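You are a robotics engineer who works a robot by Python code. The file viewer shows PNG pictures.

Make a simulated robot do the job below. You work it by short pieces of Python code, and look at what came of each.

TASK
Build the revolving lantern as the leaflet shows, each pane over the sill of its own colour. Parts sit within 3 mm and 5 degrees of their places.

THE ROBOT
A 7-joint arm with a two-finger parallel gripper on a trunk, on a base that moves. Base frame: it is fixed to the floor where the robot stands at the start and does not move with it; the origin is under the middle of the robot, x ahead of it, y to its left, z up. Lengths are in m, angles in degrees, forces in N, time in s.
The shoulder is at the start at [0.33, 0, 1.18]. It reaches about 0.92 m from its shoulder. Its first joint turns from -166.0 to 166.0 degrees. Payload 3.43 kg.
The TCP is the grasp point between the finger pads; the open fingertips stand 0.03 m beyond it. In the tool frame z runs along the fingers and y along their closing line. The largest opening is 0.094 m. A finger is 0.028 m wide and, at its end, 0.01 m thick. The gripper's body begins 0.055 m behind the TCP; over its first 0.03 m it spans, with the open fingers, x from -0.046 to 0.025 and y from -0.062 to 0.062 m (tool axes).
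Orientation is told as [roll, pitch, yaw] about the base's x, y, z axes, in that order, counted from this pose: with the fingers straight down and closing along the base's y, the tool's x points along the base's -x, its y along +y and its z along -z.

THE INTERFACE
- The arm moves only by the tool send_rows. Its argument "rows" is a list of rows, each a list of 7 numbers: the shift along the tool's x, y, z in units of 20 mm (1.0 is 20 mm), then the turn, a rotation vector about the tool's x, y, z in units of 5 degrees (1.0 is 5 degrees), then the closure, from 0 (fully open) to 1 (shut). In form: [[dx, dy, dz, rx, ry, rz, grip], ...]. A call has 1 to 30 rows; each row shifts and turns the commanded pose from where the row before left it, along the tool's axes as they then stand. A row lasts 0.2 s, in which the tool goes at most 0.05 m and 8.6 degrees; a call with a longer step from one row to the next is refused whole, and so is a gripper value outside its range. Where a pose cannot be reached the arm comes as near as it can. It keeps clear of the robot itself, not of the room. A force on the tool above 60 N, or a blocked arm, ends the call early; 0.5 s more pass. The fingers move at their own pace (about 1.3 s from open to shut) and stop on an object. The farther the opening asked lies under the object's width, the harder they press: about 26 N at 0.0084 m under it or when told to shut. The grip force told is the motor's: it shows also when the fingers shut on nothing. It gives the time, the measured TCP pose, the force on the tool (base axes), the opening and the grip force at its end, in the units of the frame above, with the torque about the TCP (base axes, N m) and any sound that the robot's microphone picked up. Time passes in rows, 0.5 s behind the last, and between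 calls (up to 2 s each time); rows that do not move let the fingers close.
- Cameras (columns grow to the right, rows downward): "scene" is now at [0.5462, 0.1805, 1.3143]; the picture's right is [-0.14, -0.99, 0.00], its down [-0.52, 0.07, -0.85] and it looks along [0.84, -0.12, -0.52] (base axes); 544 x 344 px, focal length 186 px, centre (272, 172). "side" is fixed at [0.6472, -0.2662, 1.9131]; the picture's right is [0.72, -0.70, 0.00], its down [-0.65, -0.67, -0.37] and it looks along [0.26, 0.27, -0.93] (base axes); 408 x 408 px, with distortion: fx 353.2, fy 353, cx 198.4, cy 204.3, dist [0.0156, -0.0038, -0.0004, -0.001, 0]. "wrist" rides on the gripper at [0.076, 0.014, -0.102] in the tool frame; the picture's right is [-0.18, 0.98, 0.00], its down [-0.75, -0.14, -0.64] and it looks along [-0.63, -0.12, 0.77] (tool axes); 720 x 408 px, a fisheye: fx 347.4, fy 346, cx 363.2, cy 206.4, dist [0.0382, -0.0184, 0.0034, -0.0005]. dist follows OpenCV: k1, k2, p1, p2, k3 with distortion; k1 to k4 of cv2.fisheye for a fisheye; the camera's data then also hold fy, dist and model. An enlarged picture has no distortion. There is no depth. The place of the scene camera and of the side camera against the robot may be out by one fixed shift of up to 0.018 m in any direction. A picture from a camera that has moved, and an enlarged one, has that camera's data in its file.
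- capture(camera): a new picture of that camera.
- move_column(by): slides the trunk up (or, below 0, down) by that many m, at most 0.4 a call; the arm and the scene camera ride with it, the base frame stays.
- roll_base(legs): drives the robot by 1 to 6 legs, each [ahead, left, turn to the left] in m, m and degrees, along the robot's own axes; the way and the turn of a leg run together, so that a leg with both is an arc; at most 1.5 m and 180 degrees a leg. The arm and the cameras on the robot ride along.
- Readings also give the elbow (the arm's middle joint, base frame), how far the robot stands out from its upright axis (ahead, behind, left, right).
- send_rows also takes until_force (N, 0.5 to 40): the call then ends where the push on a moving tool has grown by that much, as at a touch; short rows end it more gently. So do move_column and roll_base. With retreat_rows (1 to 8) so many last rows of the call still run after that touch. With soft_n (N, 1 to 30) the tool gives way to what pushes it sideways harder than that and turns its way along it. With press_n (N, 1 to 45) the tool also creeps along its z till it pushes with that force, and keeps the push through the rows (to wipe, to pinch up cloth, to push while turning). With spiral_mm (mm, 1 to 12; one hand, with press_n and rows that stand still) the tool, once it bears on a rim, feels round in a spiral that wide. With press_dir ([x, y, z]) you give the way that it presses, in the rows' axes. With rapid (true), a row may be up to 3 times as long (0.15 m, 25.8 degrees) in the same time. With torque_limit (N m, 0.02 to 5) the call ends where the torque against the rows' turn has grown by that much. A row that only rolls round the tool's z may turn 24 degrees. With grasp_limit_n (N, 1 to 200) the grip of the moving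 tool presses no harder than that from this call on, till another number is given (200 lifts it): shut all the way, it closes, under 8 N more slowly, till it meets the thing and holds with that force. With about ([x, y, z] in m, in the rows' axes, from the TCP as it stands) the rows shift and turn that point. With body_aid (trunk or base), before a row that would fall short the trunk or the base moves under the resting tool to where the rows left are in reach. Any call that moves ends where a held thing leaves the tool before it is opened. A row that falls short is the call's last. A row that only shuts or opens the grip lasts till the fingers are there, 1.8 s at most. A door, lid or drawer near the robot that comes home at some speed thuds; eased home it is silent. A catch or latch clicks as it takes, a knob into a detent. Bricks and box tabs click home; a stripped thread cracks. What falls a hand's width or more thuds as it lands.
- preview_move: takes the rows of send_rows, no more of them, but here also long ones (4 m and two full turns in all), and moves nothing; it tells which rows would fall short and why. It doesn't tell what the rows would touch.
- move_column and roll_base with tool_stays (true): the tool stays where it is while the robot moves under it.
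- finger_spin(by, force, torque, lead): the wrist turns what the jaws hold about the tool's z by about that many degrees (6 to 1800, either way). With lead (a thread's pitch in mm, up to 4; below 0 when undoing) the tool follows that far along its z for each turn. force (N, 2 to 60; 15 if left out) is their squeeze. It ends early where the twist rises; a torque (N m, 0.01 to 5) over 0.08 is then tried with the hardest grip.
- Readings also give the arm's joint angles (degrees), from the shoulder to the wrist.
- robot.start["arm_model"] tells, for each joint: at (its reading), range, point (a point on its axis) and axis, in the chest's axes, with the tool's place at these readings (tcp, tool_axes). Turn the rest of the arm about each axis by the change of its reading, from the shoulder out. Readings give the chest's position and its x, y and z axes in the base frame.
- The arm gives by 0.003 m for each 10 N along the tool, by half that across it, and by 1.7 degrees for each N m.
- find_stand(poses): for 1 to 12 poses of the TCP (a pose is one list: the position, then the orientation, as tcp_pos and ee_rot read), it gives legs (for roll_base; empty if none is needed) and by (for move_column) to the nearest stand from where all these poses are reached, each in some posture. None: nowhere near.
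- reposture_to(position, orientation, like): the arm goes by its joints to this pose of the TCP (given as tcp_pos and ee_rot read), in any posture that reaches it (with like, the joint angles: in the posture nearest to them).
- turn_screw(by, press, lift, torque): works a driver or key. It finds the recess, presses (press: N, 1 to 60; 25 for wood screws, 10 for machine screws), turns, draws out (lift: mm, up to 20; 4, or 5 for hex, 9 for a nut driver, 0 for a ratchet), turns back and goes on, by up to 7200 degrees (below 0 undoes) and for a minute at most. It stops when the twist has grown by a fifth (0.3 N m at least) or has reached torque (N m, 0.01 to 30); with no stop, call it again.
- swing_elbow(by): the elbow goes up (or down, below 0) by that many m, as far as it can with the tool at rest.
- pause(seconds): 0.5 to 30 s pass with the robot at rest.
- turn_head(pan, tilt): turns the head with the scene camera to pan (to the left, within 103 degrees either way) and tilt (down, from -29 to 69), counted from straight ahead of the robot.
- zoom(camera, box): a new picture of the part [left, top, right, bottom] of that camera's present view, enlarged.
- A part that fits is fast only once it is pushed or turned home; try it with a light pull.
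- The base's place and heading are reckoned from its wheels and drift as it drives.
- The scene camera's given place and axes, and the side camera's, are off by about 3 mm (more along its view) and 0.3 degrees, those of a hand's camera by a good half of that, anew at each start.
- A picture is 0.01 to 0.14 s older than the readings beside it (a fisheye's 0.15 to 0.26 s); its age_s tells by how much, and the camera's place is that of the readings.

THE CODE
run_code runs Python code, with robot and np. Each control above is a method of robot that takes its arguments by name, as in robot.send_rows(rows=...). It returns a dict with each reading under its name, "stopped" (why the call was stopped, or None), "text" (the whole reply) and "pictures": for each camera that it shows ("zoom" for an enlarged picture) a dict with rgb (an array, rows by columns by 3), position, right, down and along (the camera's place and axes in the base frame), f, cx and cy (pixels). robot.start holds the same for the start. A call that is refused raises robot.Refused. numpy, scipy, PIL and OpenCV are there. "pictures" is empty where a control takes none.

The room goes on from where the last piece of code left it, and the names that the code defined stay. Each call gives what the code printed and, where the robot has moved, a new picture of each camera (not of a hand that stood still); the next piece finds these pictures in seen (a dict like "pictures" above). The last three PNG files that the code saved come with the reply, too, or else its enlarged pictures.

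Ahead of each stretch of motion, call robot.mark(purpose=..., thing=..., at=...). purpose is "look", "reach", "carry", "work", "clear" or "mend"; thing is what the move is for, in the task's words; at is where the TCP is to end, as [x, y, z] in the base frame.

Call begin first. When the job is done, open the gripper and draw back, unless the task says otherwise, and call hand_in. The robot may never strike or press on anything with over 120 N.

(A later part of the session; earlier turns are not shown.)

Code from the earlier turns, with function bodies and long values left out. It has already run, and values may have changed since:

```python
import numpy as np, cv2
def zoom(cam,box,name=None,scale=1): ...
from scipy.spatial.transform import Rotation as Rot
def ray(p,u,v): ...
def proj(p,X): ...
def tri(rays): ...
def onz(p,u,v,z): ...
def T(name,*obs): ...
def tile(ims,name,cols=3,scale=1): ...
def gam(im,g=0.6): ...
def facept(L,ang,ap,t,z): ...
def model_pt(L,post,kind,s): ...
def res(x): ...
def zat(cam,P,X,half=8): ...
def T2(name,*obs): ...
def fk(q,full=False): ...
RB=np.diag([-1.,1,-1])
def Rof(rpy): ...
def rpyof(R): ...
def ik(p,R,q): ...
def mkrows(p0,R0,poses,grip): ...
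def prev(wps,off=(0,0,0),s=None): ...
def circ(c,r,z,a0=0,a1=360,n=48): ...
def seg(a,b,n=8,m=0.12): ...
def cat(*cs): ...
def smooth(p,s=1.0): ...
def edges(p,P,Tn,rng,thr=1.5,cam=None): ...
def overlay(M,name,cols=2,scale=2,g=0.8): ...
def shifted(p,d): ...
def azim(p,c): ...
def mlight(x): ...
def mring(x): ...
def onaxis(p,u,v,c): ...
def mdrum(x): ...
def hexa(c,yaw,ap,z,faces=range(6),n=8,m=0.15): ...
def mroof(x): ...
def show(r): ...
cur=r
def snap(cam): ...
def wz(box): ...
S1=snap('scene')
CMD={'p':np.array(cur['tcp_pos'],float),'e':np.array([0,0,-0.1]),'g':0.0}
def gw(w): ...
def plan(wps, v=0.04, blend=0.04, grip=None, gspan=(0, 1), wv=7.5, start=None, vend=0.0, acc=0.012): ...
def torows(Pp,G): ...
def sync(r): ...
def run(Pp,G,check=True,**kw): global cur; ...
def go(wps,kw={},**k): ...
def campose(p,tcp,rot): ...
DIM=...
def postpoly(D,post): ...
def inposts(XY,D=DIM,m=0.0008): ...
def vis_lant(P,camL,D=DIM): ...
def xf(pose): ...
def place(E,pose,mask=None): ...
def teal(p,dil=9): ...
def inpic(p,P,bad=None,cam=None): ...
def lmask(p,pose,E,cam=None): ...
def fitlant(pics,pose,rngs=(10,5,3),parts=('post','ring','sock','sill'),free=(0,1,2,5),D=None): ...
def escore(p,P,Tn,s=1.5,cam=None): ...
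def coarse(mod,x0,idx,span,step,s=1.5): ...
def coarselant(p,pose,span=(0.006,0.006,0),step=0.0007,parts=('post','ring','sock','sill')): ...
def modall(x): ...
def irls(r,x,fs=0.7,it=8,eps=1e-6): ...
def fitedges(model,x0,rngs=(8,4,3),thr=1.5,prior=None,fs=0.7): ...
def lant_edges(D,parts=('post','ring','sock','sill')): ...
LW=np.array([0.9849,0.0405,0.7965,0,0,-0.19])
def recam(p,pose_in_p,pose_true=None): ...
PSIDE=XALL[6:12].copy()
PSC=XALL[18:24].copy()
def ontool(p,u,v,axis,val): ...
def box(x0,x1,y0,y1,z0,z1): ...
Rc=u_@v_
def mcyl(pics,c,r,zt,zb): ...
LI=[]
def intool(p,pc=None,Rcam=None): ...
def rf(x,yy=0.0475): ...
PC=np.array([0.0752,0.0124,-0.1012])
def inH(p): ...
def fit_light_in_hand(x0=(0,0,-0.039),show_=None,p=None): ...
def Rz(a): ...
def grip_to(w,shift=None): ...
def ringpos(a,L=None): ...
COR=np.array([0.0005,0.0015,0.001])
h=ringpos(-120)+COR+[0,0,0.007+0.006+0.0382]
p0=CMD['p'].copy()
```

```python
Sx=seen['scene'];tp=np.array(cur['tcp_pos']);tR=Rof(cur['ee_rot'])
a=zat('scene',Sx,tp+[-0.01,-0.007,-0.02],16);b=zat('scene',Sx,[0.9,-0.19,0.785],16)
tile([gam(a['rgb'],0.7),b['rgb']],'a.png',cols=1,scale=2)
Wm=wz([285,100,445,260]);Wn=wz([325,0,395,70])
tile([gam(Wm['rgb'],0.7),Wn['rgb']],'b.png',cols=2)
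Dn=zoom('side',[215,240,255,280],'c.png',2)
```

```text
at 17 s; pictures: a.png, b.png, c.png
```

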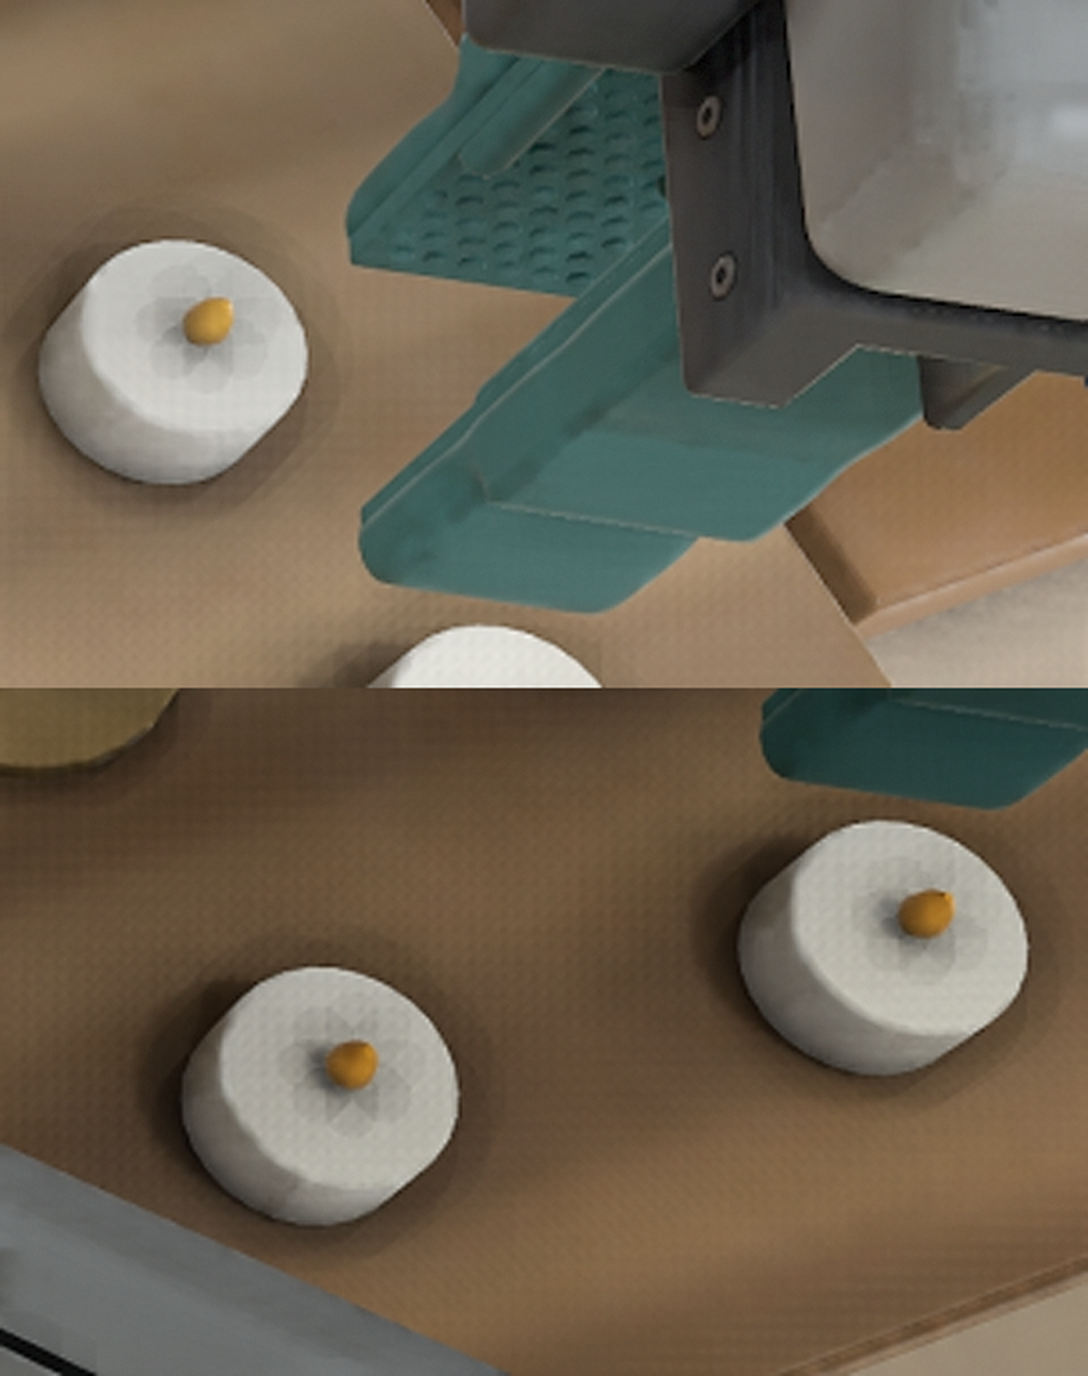

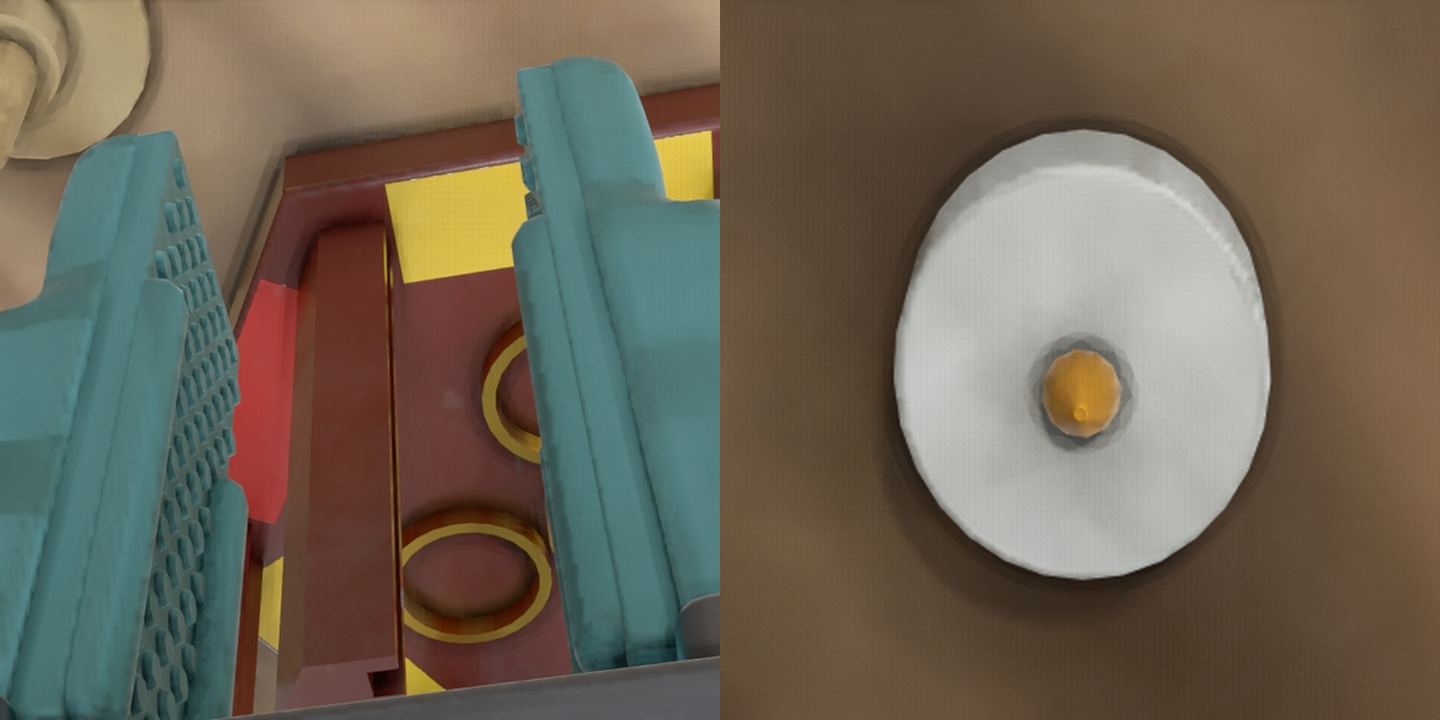

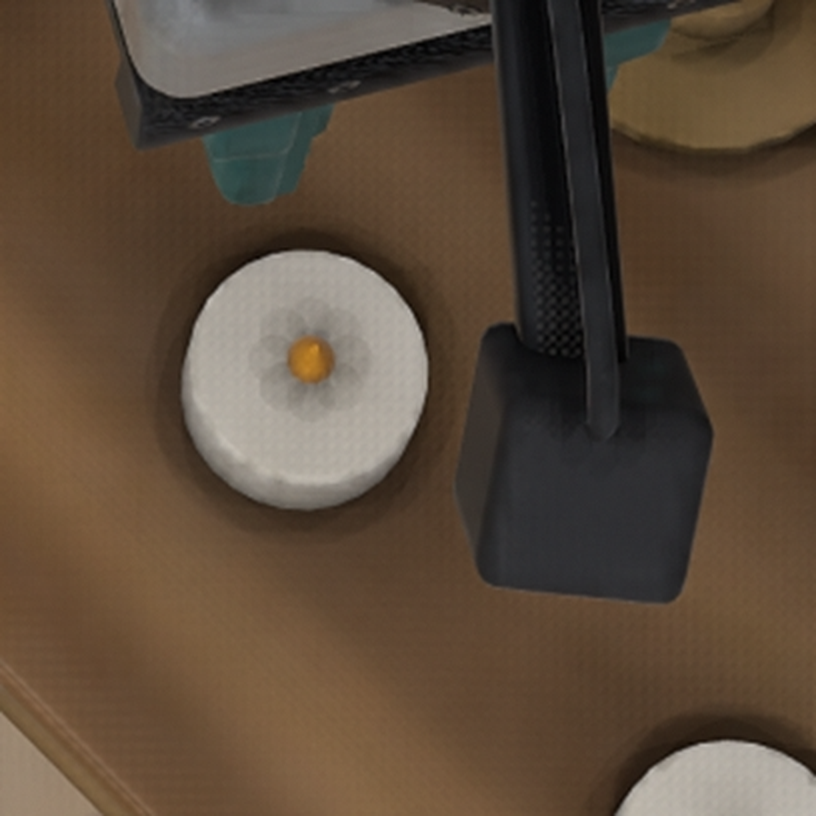

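```python
S1C=recam(S1,PSC)
def asS1(p):
    q=dict(p)
    for k in('position','right','down','along'):q[k]=S1C[k]
    return q
def inW(p,tcp=None,rot=None):
    tcp=np.array(cur['tcp_pos'] if tcp is None else tcp);R=Rof(cur['ee_rot'] if rot is None else rot)
    q=dict(p);q['position']=tcp+R@PC;q['right'],q['down'],q['along']=(R@Rc).T;return q
X,e=tri([ray(asS1(a),352/2,263/2),ray(inW(Wm),239,345)]);print('tip far corner',tR.T@(X-tp),e)
print('on z=.03',ontool(inW(Wm),239,345,2,0.03),ontool(inW(Wm),174,131,2,0.03),ontool(inW(Wm),517,70,2,0.03))
print('ridge end on y',ontool(inW(Wm),150,281,0,0.0135),ontool(inW(Wm),181,292,0,0.012),ontool(inW(Wm),513,243,0,0.012))
pics=[asS1(b),recam(Dn,PSIDE)]
c0=onz(pics[1],305/2,378/2,0.787)
mod=lambda x:mcyl(pics,x[:2],0.0189,x[2]+0.0176,x[2])
x=coarse(mod,[c0[0],c0[1],0.778],(0,1),(0.003,0.003),(0.0005,0.0005));x,e,n=fitedges(mod,x,rngs=(5,3,3));print('dropped light',x,e,n);LI[1]=x
pics=[inW(Wn)]
x=coarse(mod,x,(0,1),(0.005,0.005),(0.0005,0.0005),2.5);x,e,n=fitedges(mod,x,rngs=(8,5,3));print('by wrist',x,e,n)
```

```text
tip far corner [-0.0127 -0.0165  0.0309] [0.0003459334270660428, 0.00034593342706626157]
on z=.03 [-0.0119 -0.016   0.03  ] [ 0.0134 -0.0164  0.03  ] [0.0136 0.0166 0.03  ]
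ridge end on y [ 0.0135 -0.0159  0.0031] [ 0.012  -0.0136  0.0031] [0.012  0.0137 0.0024]
dropped light [ 0.9126 -0.1445  0.7787] 0.25 88
by wrist [ 0.9072 -0.1489  0.7764] 0.96 39
at 17 s; pictures: none, as the robot has not moved
```

```python
print(Wn['position'],inW(Wn)['position'],Wn['along'],inW(Wn)['along'])
x=coarse(mod,[0.9126,-0.1445,0.7787],(0,1,2),(0.005,0.005,0.006),(0.0005,0.0005,0.003),2.5);print(x);x,e,n=fitedges(mod,x,rngs=(8,5,3));print('by wrist',x,e,n)
overlay(mod(x)+mod(np.array([0.9126,-0.1445,0.7787])),'a.png',scale=1)
r=robot.capture(camera='wrist');print(r['text'])
```

```text
[ 0.8581 -0.1989  1.1048] [ 0.8613 -0.1978  1.1058] [ 0.4168  0.4877 -0.767 ] [ 0.4157  0.4891 -0.7668]
[ 0.9076 -0.1485  0.7727]
by wrist [ 0.9075 -0.148   0.7687] 1.59 38
taken
at 17 s; pictures: a.png
```

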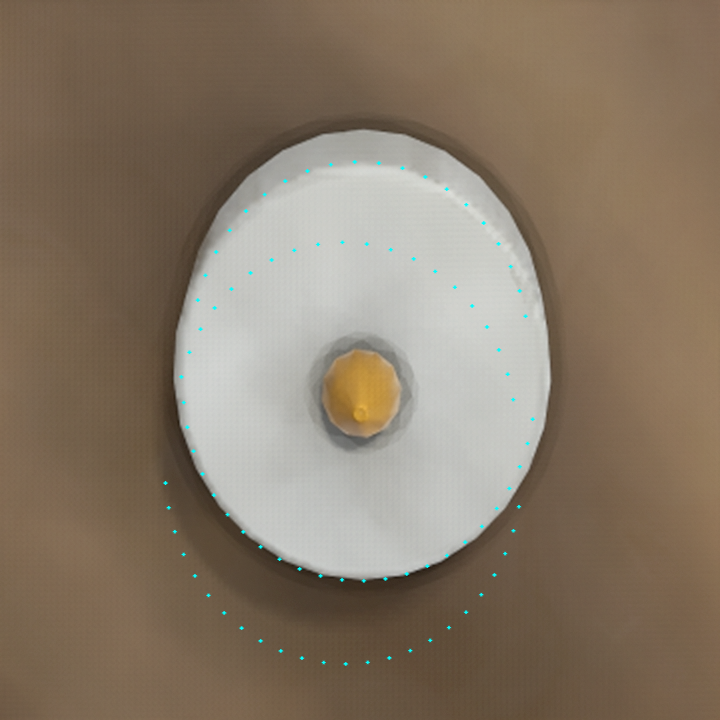

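```python
def go(wps,kw={},settle=1,**k):
    Pp,G=plan(wps,**k)
    if settle: Pp=np.vstack([Pp]+[Pp[-1:]]*settle);G=np.r_[G,[G[-1]]*settle]
    return run(Pp,G,**kw)
COR=np.array([0.0005,0.0025,0.001])
CMD['e']=np.array([0,0,60.2]) if False else CMD['e']
g=np.r_[LI[1][:2],0.778+0.0335]+COR
robot.mark(purpose='mend',thing='tea light',at=g.tolist())
r=go([[g[0],g[1],0.93,60],[*g,60]],grip=gw(0.052),gspan=(0,0.2),v=0.035,acc=0.01)
print(fit_light_in_hand((0,0,-0.0335),show_='a.png'))
```

```text
stop: None | t 19.4 tcp [0.9126, -0.1438, 0.8095] [0.0, 0.0, 60.0] F [0.5, 0.3, -0.2] M [0.02, 0.02, -0.01] w 0.052 gf 0.1
   q [-43.7, 54.2, 111.6, 105.8, -49.5, -82.7, -132.1] elbow [0.8467, 0.1739, 1.083] chest [0.6122, -0.0021, 1.3082] base [0.2822, -0.002, 0.1]
   > joints allow a turn about the tool's z of: [330.0, -80.0]
   rows 11 err mm [-0.5 -1.8 -3. ]
(array([ 0.0016,  0.0006, -0.0324]), 0.6, 53)
at 19 s; pictures: scene, wrist, side, a.png
```

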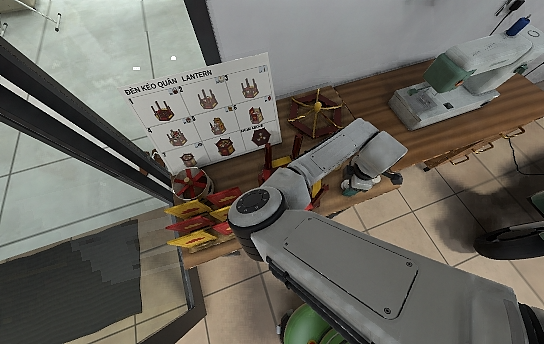

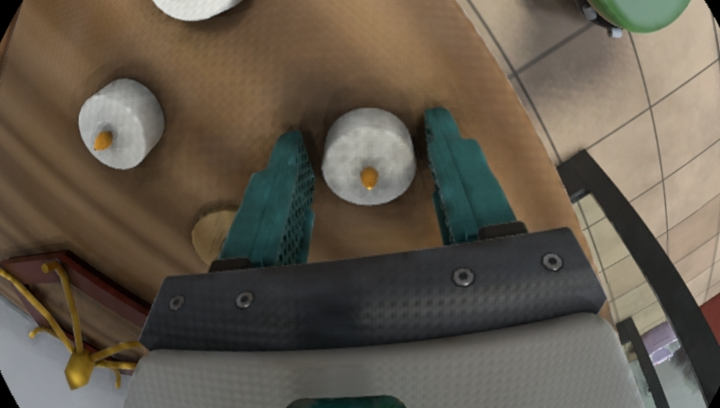

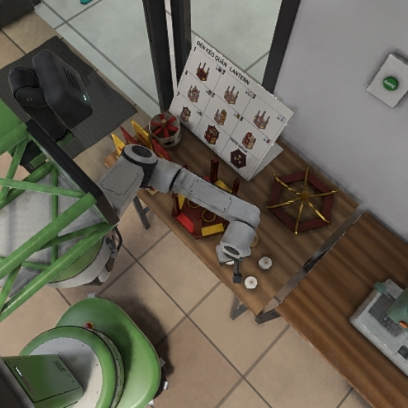

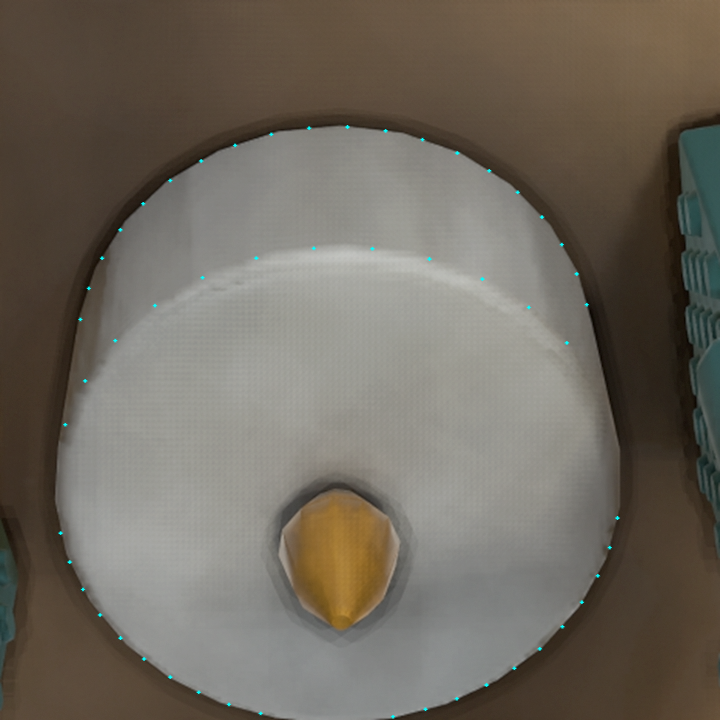

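```python
robot.mark(purpose='mend',thing='tea light',at=(CMD['p']+[0,0,0.013]).tolist())
r=grip_to(0,Rz(60)@[0.0015,0.0005,0.001])
print(fit_light_in_hand((0,0,-0.0335)))
r=go([[*(CMD['p']+[0,0,0.012]),60]],settle=2)
print(fit_light_in_hand((0,0,-0.0335),show_='a.png'))
```

```text
stop: None | t 20.5 tcp [0.9133, -0.1416, 0.8113] [0.0, 0.0, 60.0] F [0.4, -0.2, 0.2] M [0.01, -0.01, 0.0] w 0.0362 gf 25.6
   q [-44.0, 54.3, 111.6, 106.1, -49.6, -82.8, -132.1] elbow [0.8469, 0.1792, 1.0816] chest [0.6122, -0.0021, 1.3082] base [0.2823, -0.002, 0.1]
   > joints allow a turn about the tool's z of: [330.0, -80.0]
   rows 2 err mm [-0.1 -1.2 -2.2]
(array([ 0.0002, -0.0001, -0.032 ]), 0.58, 49)
stop: None | t 21.4 tcp [0.9125, -0.1415, 0.8236] [0.0, 0.0, 60.0] F [0.2, 0.1, -0.2] M [0.0, -0.01, 0.02] w 0.0362 gf 25.9
   q [-44.1, 55.0, 110.6, 107.7, -50.4, -84.2, -132.5] elbow [0.8487, 0.179, 1.0837] chest [0.6122, -0.0021, 1.3081] base [0.2823, -0.002, 0.1]
   > mean force: [0.06, 0.27, -0.11]
   > joints allow a turn about the tool's z of: [330.0, -90.0]
   rows 4 err mm [-0.9 -1.1 -1.9]
(array([ 0.0002, -0.0001, -0.0319]), 0.43, 46)
at 21 s; pictures: scene, wrist, side, a.png
```

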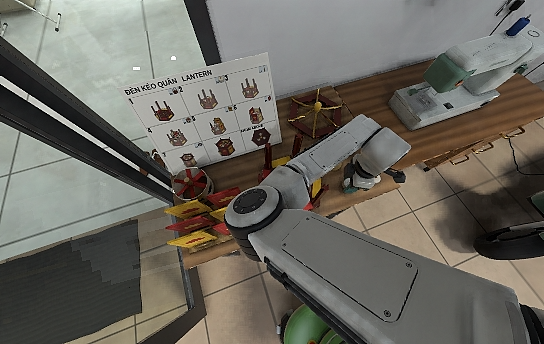

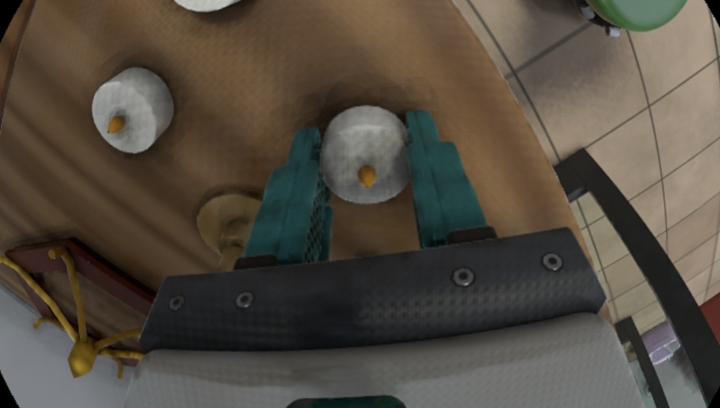

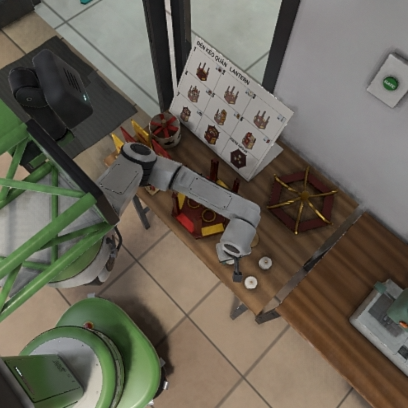

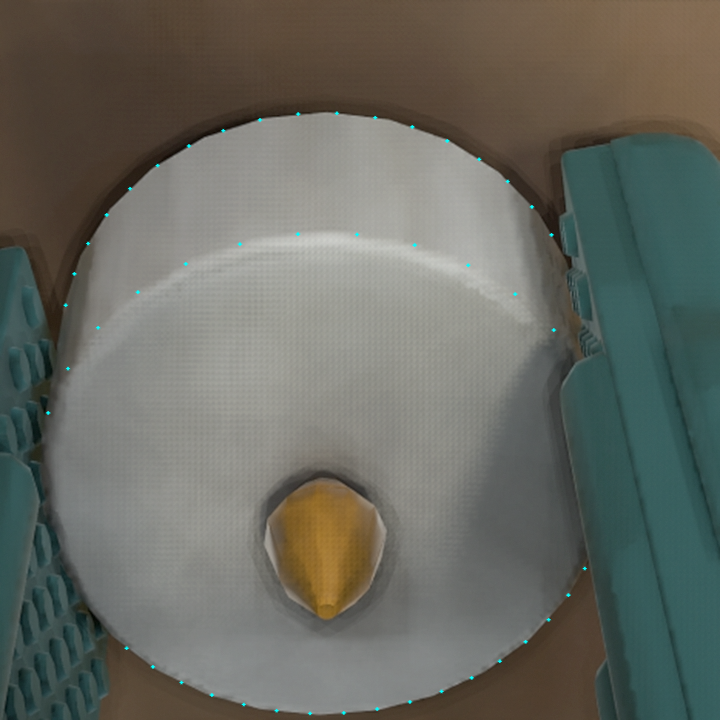

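```python
h=ringpos(-120)+COR+[0,0,0.007+0.006+0.033]
p0=CMD['p'].copy()
robot.mark(purpose='carry',thing='tea light',at=(h-[0,0,0.008]).tolist())
r=go([[p0[0],p0[1],1.0,60],[h[0],h[1],1.0,60],[*h,60]],blend=[0.05,0.03],v=0.035,acc=0.01)
```

```text
stop: None | t 25.2 tcp [0.9666, 0.0055, 0.8393] [0.0, 0.0, 60.0] F [-0.6, -0.2, -0.9] M [0.01, 0.03, -0.01] w 0.0362 gf 25.4
   q [-64.8, 60.6, 109.7, 105.4, -56.1, -81.2, -108.8] elbow [0.7785, 0.2711, 1.1162] chest [0.6122, -0.0021, 1.3078] base [0.2822, -0.002, 0.1]
   > joints allow a turn about the tool's z of: [300.0, -180.0]
   rows 18 err mm [ 1.3 -2.9 -4.2]
at 25 s; pictures: scene, wrist, side
```

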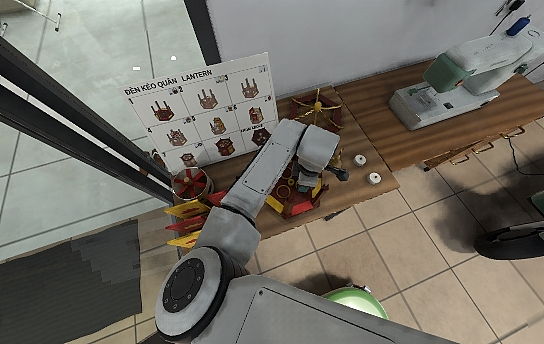

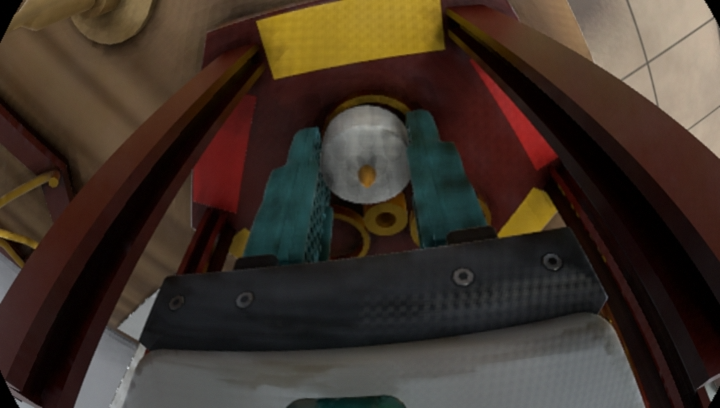

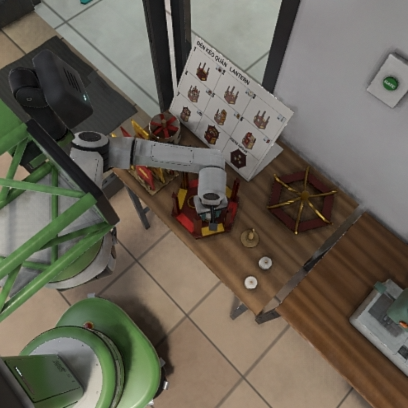

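```python
def hitbox(o,P,lo,hi):
    d=P-o
    with np.errstate(divide='ignore',invalid='ignore'):
        t0=(np.array(lo)-o)/d;t1=(np.array(hi)-o)/d
    tn=np.minimum(t0,t1).max(1);tf=np.maximum(t0,t1).min(1)
    return (tn<tf)&(tn<0.999)&(tf>0)
def hitcyl(o,P,c,r,z0,z1):
    d=P-o;zs=np.linspace(z0,z1,40);t=(zs[None]-o[2])/d[:,2:3]
    Q=o[:2]+d[:,None,:2]*t[...,None]
    return ((np.linalg.norm(Q-np.array(c[:2]),axis=-1)<r)&(t<0.999)&(t>0)).any(1)
def hand_occ(P,w):
    o=RB@PC;h=w/2
    return hitbox(o,P,[-0.026,-0.052,0.052],[0.047,0.052,0.2])|hitbox(o,P,[-0.016,h-0.004,-0.032],[0.016,h+0.017,0.06])|hitbox(o,P,[-0.016,-h-0.017,-0.032],[0.016,-h+0.004,0.06])
def lant_in_hand_guess(L=None,p=None,e=None):
    L=LW if L is None else L; p=CMD['p'] if p is None else p; e=CMD['e'] if e is None else e
    Rh=Rot.from_euler('xyz',e,degrees=True).as_matrix();R,t=xf(L)
    return np.r_[Rh.T@(t-p),Rot.from_matrix(Rh.T@R).as_euler('xyz',degrees=True)]
def fit_lant_hand(pics,pose,occ=None,parts=('post','ring','sock','sill'),span=(0.004,0.004,0.004),tilt_sd=0.15,name=None,cols=2,occL=None):
    E=lant_edges(DIM,parts);w=cur['grip_width']
    def masks(pose):
        R,t=xf(pose);P=place(E,pose)[0];cl=R.T@(RB@PC-t);v=vis_lant(E[0],cl)&~hand_occ(P,w)
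        if occ is not None: v&=~occ(P)
        if occL is not None: v&=~occL(cl,E[0])
        return [v&inpic(p,P)&((P-p['position'])@p['along']>0.02) for p in pics]
    ms=masks(pose)
    mod=lambda x:[(p,*place(E,x,m)) for p,m in zip(pics,ms) if m.any()]
    if span is not None: pose=coarse(lambda x:mod(x)[:1],pose,(0,1,2),span,(0.0007,0.0007,0.001),2.0)
    t0=pose[3:5].copy()
    for rn in((6,4),(4,3)):
        ms=masks(pose);pose,e,n=fitedges(mod,pose,rngs=rn,prior=lambda x:(x[3:5]-t0)/tilt_sd*1.0)
    if name: overlay(mod(pose),name,cols=cols,scale=1)
    print('lantern in hand',pose,'res',e,n,'sd',np.round(irls.sd*[1e3,1e3,1e3,1,1,1],2))
    return pose
def lant_world(pose,p=None,e=None):
    p=CMD['p'] if p is None else np.array(p); e=CMD['e'] if e is None else e
    Rh=Rot.from_euler('xyz',e,degrees=True).as_matrix();R,t=xf(pose)
    return np.r_[p+Rh@t,Rot.from_matrix(Rh@R).as_euler('xyz',degrees=True)]
li,_,_=fit_light_in_hand((0,0,-0.0325));print(li)
pics=[inH(wz([180,0,560,300])),inH(wz([250,0,470,130])),inH(wz([320,170,420,270]))]
occ=lambda P:hitcyl(RB@PC,P,li,0.0202,li[2]-0.001,li[2]+0.02)
g0=lant_in_hand_guess(p=np.array(cur['tcp_pos'])-[0,0.001,0]);print(g0)
LH=fit_lant_hand(pics,g0,occ,name='a.png')
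print('by CMD',lant_world(LH),'by reading',lant_world(LH,cur['tcp_pos'],cur['ee_rot']))
R,t=xf(LH);rc=R@(Rz(-120)@[0.04,0,DIM['hr']])+t;print('ring top in hand',rc,'minus light bottom',rc-li)
```

```text
[ 0.0001 -0.0001 -0.0318]
[  0.0403   0.0022  -0.0428   0.       0.     -60.19  ]
lantern in hand [  0.0417   0.0023  -0.0432  -0.1317  -0.0246 -60.2311] res 0.2 167 sd [0.01 0.01 0.02 0.02 0.02 0.01]
by CMD [ 0.9842  0.0457  0.8003 -0.1317 -0.0246 -0.2311] by reading [ 0.9855  0.0427  0.7961 -0.1317 -0.0246 -0.2311]
ring top in hand [ 0.0017  0.0024 -0.0363] minus light bottom [ 0.0016  0.0025 -0.0045]
at 25 s; pictures: a.png
```

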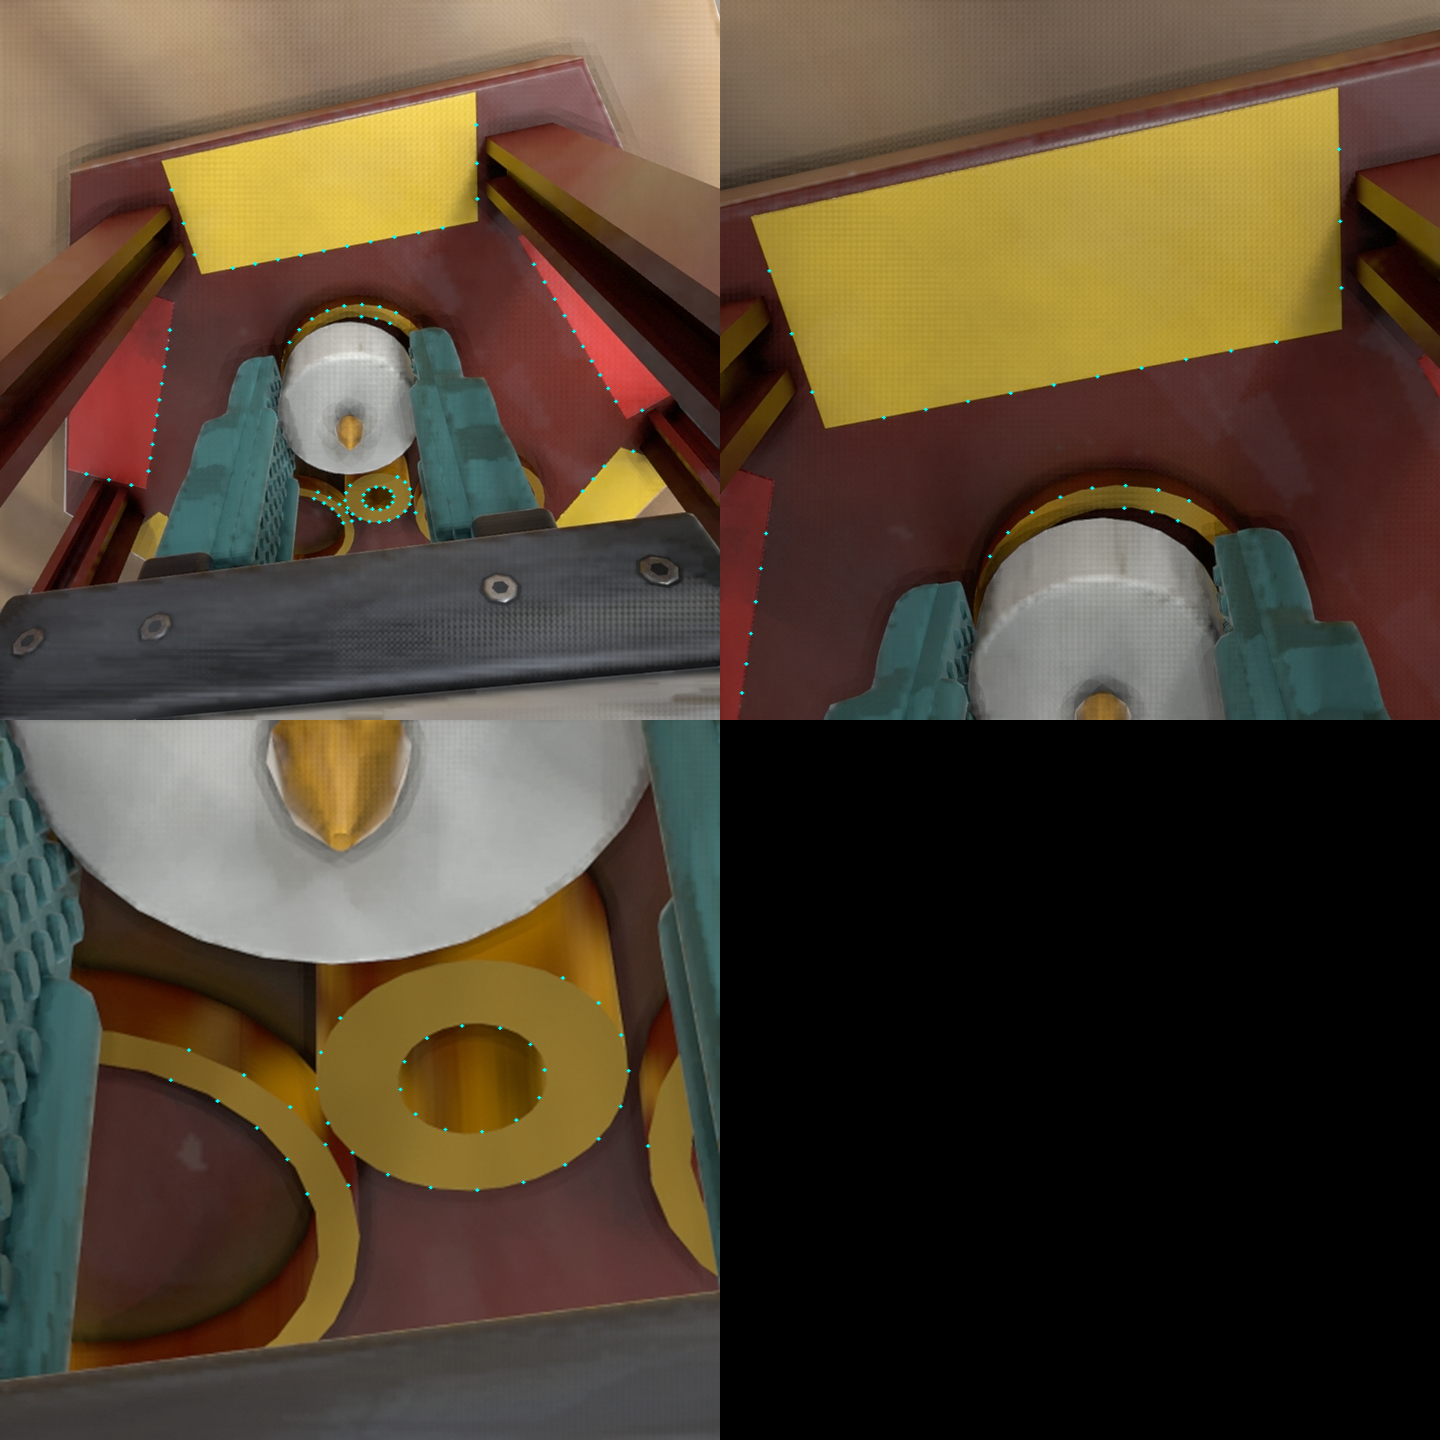

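```python
LW=np.array([0.9854,0.0428,0.7963,0,0,-0.2])
def vsync(LH):
    # put the commanded pose where the wrist camera says the hand is against the frame
    R,t=xf(LH);Rw,tw=xf(LW);Rh=Rw@R.T
    e=Rot.from_matrix(Rh).as_euler('xyz',degrees=True);e[2]+=360*np.round((CMD['e'][2]-e[2])/360)
    CMD['p']=tw-Rz(e[2])@t; print('hand by vision',CMD['p'],e)
vsync(LH)
d=Rz(60)@np.r_[(rc-li)[:2],0];p0=CMD['p'].copy()
robot.mark(purpose='carry',thing='tea light',at=(p0+d-[0,0,0.006]).tolist())
Pp=np.array([np.r_[p0+d+[0,0,-z],CMD['e']] for z in(0.001,0.002,0.004,0.006,0.006)])
r=run(Pp,np.ones(len(Pp)),until_force=4)
def light_vs_ring(a,LHg,name='a.png'):
    li,_,_=fit_light_in_hand((0,0,-0.0325))
    pics=[inH(wz([180,0,560,300])),inH(wz([295,60,445,210]))]
    LH=fit_lant_hand(pics,LHg,lambda P:hitcyl(RB@PC,P,li,0.0202,li[2]-0.001,li[2]+0.02),name=name)
    R,t=xf(LH);rc=R@(Rz(a)@[0.04,0,DIM['hr']])+t;print('light',li,'ring top in hand',rc,'minus light bottom',rc-li)
    return LH,li,rc
LH,li,rc=light_vs_ring(-120,lant_in_hand_guess())
```

```text
hand by vision [0.9665 0.0056 0.8395] [ 0.0868 -0.1021 60.031 ]
stop: stopped in row 5: the force on the tool changed by as much as was asked; the commanded pose now lies on the row's line, as far along as the tool got | t 26.8 tcp [0.9652, 0.0079, 0.8368] [0.0, 0.0, 60.0] F [-0.4, 0.5, 1.3] M [0.0, -0.03, 0.01] w 0.0362 gf 25.9
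   q [-65.3, 60.4, 110.1, 105.3, -55.8, -80.9, -108.4] elbow [0.7766, 0.2743, 1.1154] chest [0.6121, -0.0021, 1.3078] base [0.2822, -0.002, 0.1]
   > joints allow a turn about the tool's z of: [300.0, -180.0]
   > stopped in row 5: the force on the tool changed by as much as was asked; the commanded pose now lies on the row's line, as far along as the tool got
   rows 5 err mm [ 0.1 -0.3  3.3]
lantern in hand [  0.0403   0.0002  -0.039   -0.0898   0.014  -60.2601] res 0.12 104 sd [0.02 0.01 0.03 0.03 0.03 0.02]
light [ 0.0002 -0.0001 -0.0318] ring top in hand [ 0.0004  0.0004 -0.0322] minus light bottom [ 0.0002  0.0005 -0.0003]
at 27 s; pictures: scene, wrist, side, a.png
```

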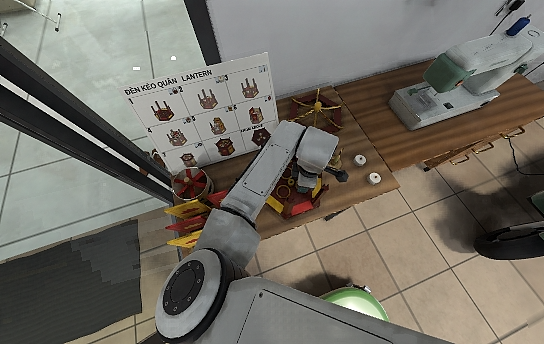

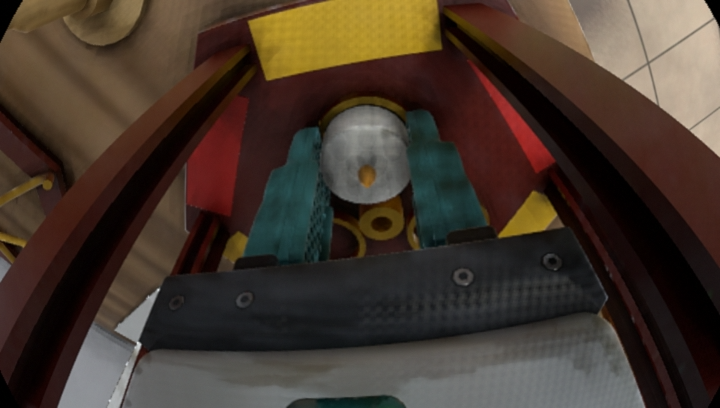

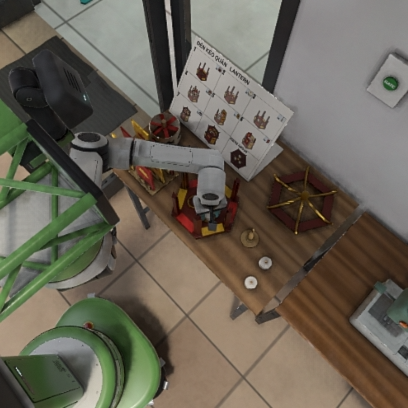

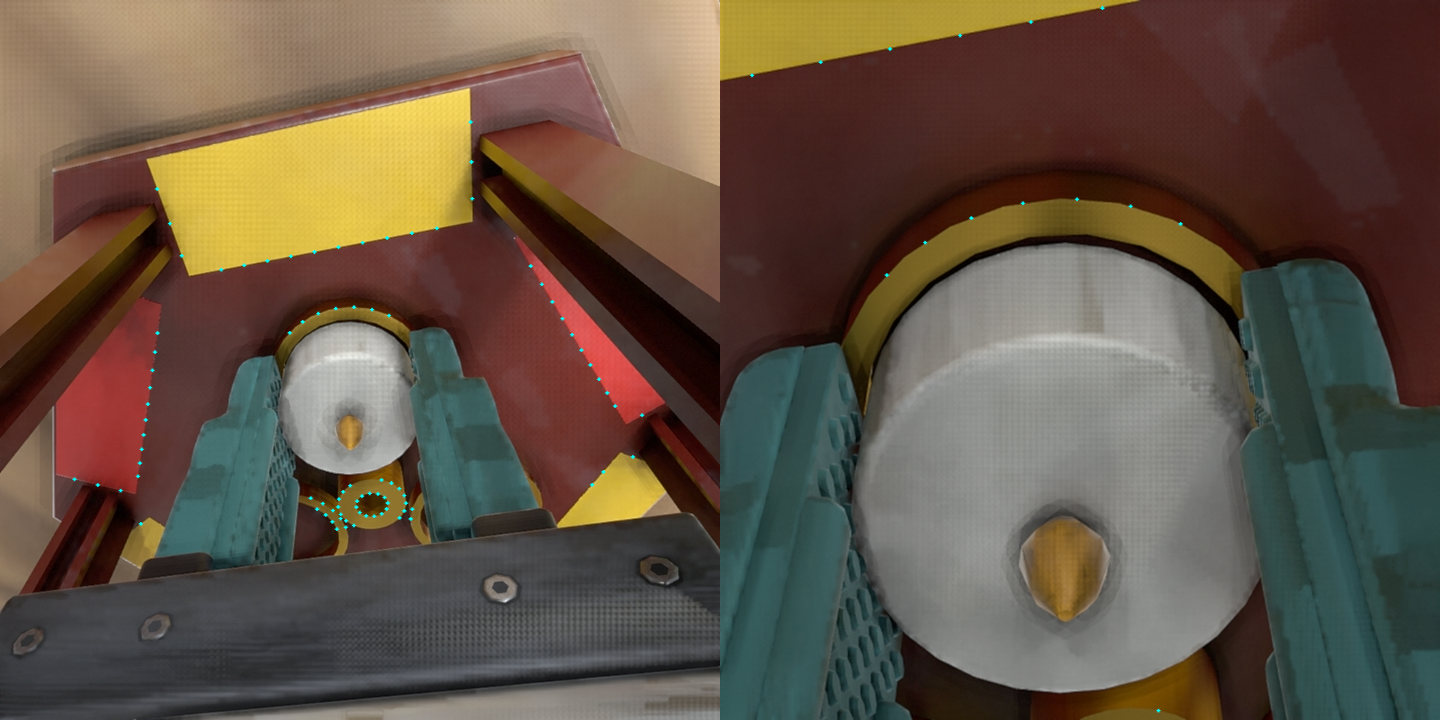

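```python
vsync(LH)
d=Rz(60)@np.r_[(rc-li)[:2],0];p0=CMD['p'].copy()
Pp=np.array([np.r_[p0+d+[0,0,-z],CMD['e']] for z in(-0.0003,0.0005,0.0015,0.0025,0.0025)])
r=run(Pp,np.ones(len(Pp)),until_force=5)
LH,li,rc=light_vs_ring(-120,LH)
```

```text
hand by vision [0.9655 0.0077 0.8353] [ 0.0324 -0.0849 60.06  ]
stop: stopped in row 5: the force on the tool changed by as much as was asked; the commanded pose now lies on the row's line, as far along as the tool got | t 28.3 tcp [0.9647, 0.0088, 0.8372] [0.0, 0.0, 60.0] F [0.4, 0.6, 1.4] M [-0.04, -0.01, -0.03] w 0.0362 gf 26.0
   q [-65.5, 60.4, 110.1, 105.4, -55.7, -81.0, -108.4] elbow [0.7748, 0.2717, 1.116] chest [0.6122, -0.0021, 1.3078] base [0.2823, -0.002, 0.1]
   > joints allow a turn about the tool's z of: [300.0, -180.0]
   > stopped in row 5: the force on the tool changed by as much as was asked; the commanded pose now lies on the row's line, as far along as the tool got
   rows 5 err mm [-0.4  0.7  4.4]
lantern in hand [  0.0402  -0.0007  -0.039   -0.121    0.0201 -60.2616] res 0.14 106 sd [0.02 0.01 0.03 0.03 0.03 0.02]
light [ 0.0002 -0.0001 -0.0318] ring top in hand [ 0.0002 -0.0005 -0.0321] minus light bottom [ 0.0001 -0.0004 -0.0003]
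at 28 s; pictures: scene, wrist, side, a.png
```

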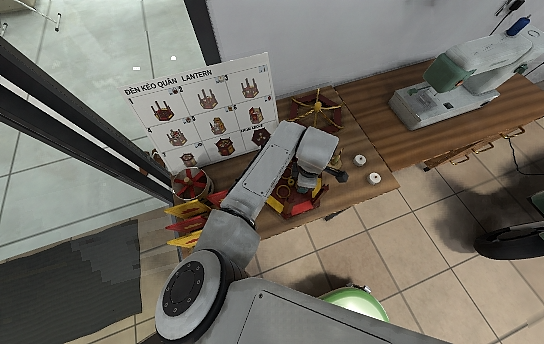

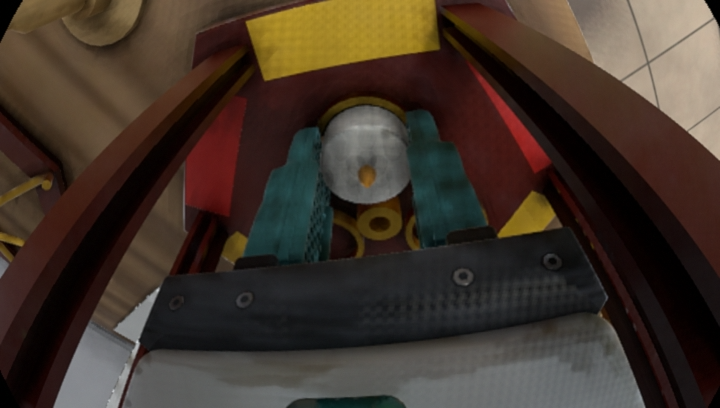

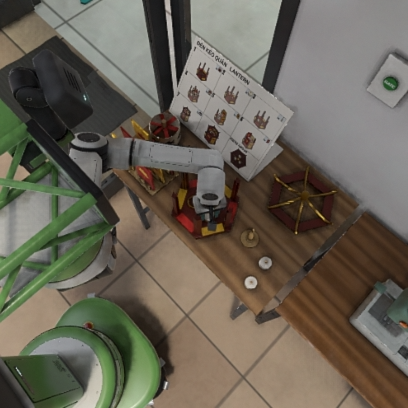

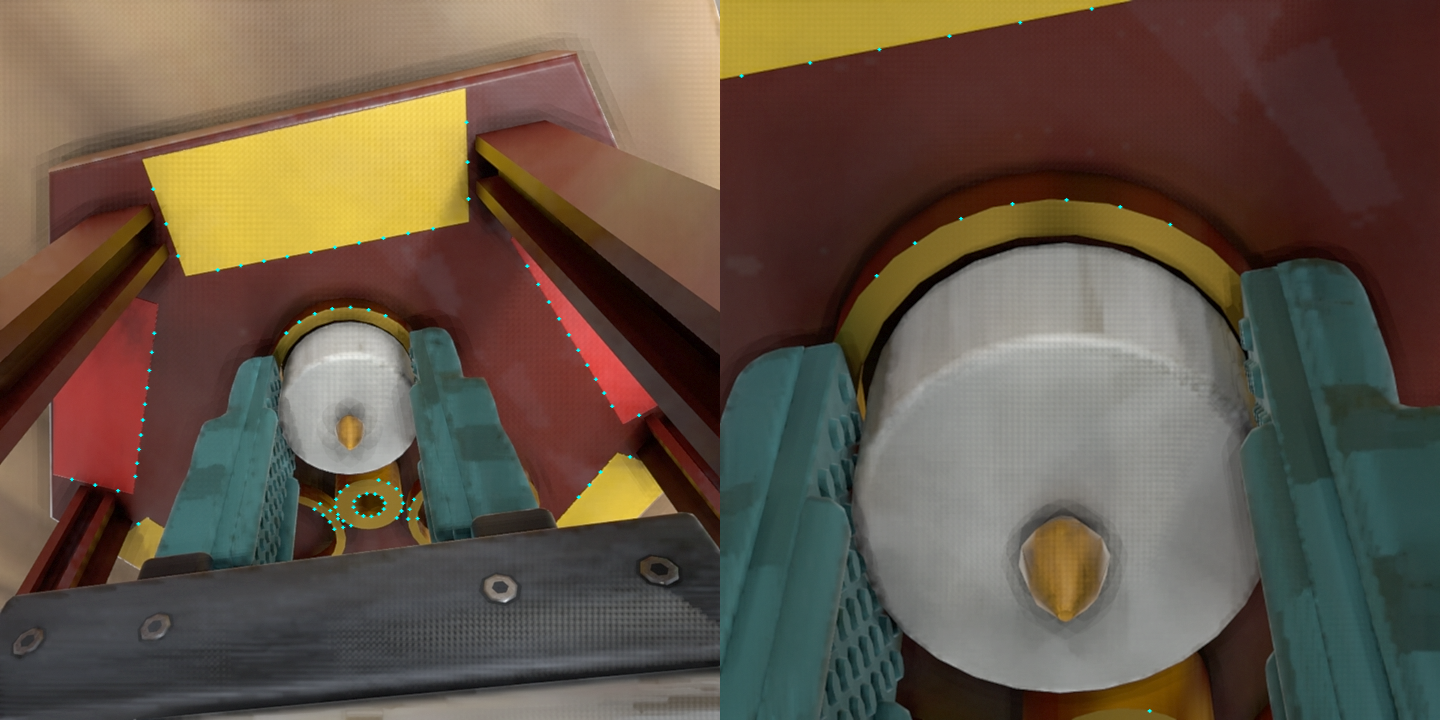

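```python
vsync(LH)
robot.mark(purpose='clear',thing='tea light',at=CMD['p'].tolist())
r=grip_to(0.05,Rz(60)@[0,-0.0003,0.0004])
p=inH(wz([295,60,445,210]))
li,e,n=fit_light_in_hand((0,0,-0.038),p=p,show_='b.png');print(li,e,n)
pics=[inH(wz([180,0,560,300])),p]
LH=fit_lant_hand(pics,LH,lambda P:hitcyl(RB@PC,P,li,0.0202,li[2]-0.001,li[2]+0.02))
R,t=xf(LH);print('light in frame',R.T@(li-t),Rz(-120)@[0.04,0,0])
```

```text
hand by vision [0.9647 0.0083 0.8353] [ 0.0425 -0.115  60.0616]
stop: None | t 29.1 tcp [0.9648, 0.0082, 0.839] [0.0, 0.0, 60.0] F [-0.3, 0.2, -0.2] M [-0.02, 0.0, -0.02] w 0.0501 gf 0.1
   q [-65.5, 60.4, 110.1, 105.5, -55.8, -81.0, -108.4] elbow [0.7748, 0.2717, 1.116] chest [0.6122, -0.0021, 1.3078] base [0.2823, -0.002, 0.1]
   > joints allow a turn about the tool's z of: [300.0, -180.0]
   rows 2 err mm [-0.2  0.   3.3]
[ 0.0021 -0.0004 -0.0399] 1.08 51
lantern in hand [  0.04    -0.0007  -0.0396  -0.0861   0.0055 -60.265 ] res 0.19 153 sd [0.02 0.01 0.03 0.03 0.03 0.02]
light in frame [-0.019  -0.0328 -0.0004] [-0.02   -0.0346  0.    ]
at 29 s; pictures: scene, wrist, side, b.png
```

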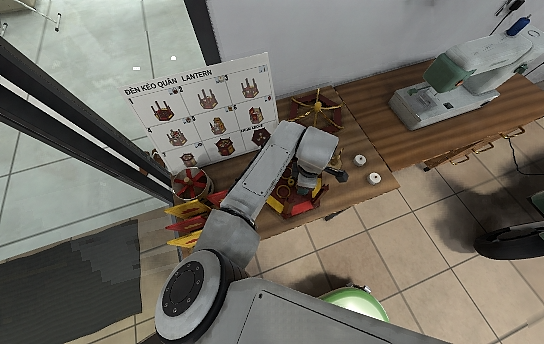

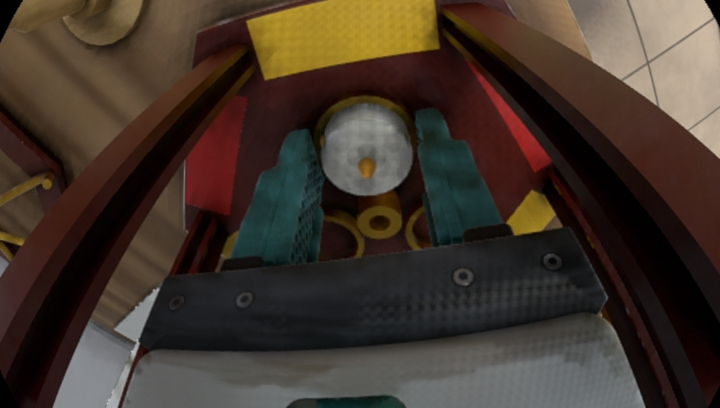

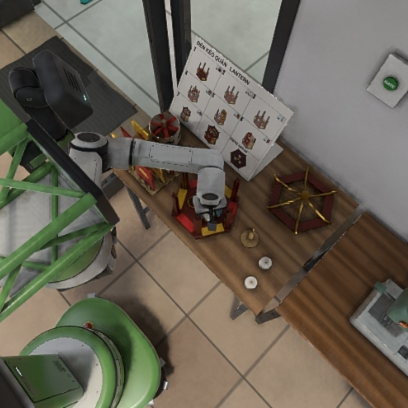

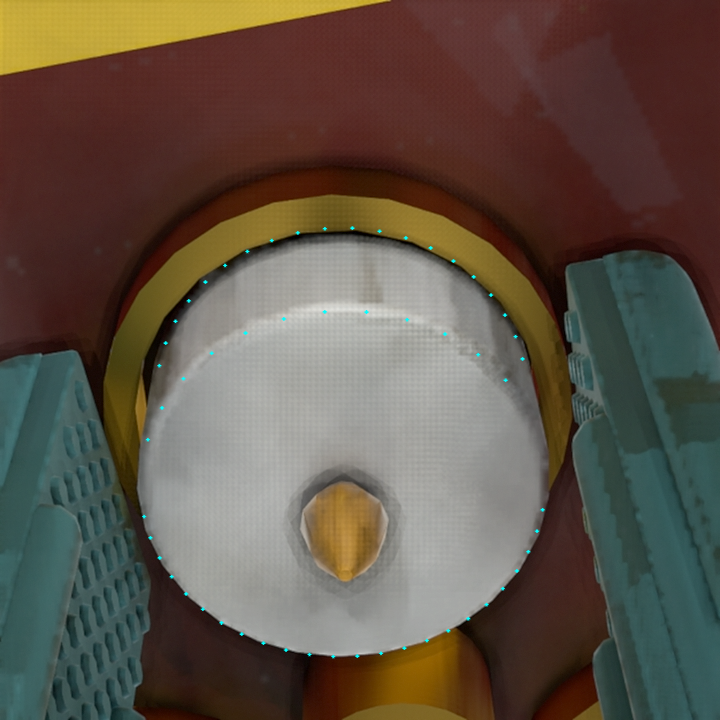

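```python
vsync(LH)
COR=np.array([0.0005,0.0023,-0.0002])
g=np.r_[LI[0][:2],0.7779+0.0348]+COR;p0=CMD['p'].copy()
robot.mark(purpose='reach',thing='second tea light',at=g.tolist())
r=go([[p0[0],p0[1],1.0,60],[g[0],g[1],0.99,0],[*g,0]],blend=[0.04,0.08],grip=gw(0.054),gspan=(0.3,0.31))
print(fit_light_in_hand((0,0,-0.0345),show_='a.png'))
```

```text
hand by vision [0.9649 0.0084 0.8359] [ 0.0379 -0.0775 60.0649]
stop: None | t 33.4 tcp [0.9859, -0.2321, 0.8143] [0.0, 0.1, 0.3] F [0.1, 0.2, -0.5] M [-0.03, 0.01, -0.01] w 0.0541 gf 0.0
   q [-21.3, 60.0, 103.8, 85.9, -60.3, -75.9, -72.5] elbow [0.9225, 0.0815, 1.1171] chest [0.6122, -0.0022, 1.3086] base [0.2822, -0.002, 0.1]
   > joints allow a turn about the tool's z of: [250.0, -130.0]
   rows 20 err mm [ 1.6 -0.1  1.8]
(array([ 0.0003, -0.0013, -0.0354]), 0.5, 56)
at 33 s; pictures: scene, wrist, side, a.png
```

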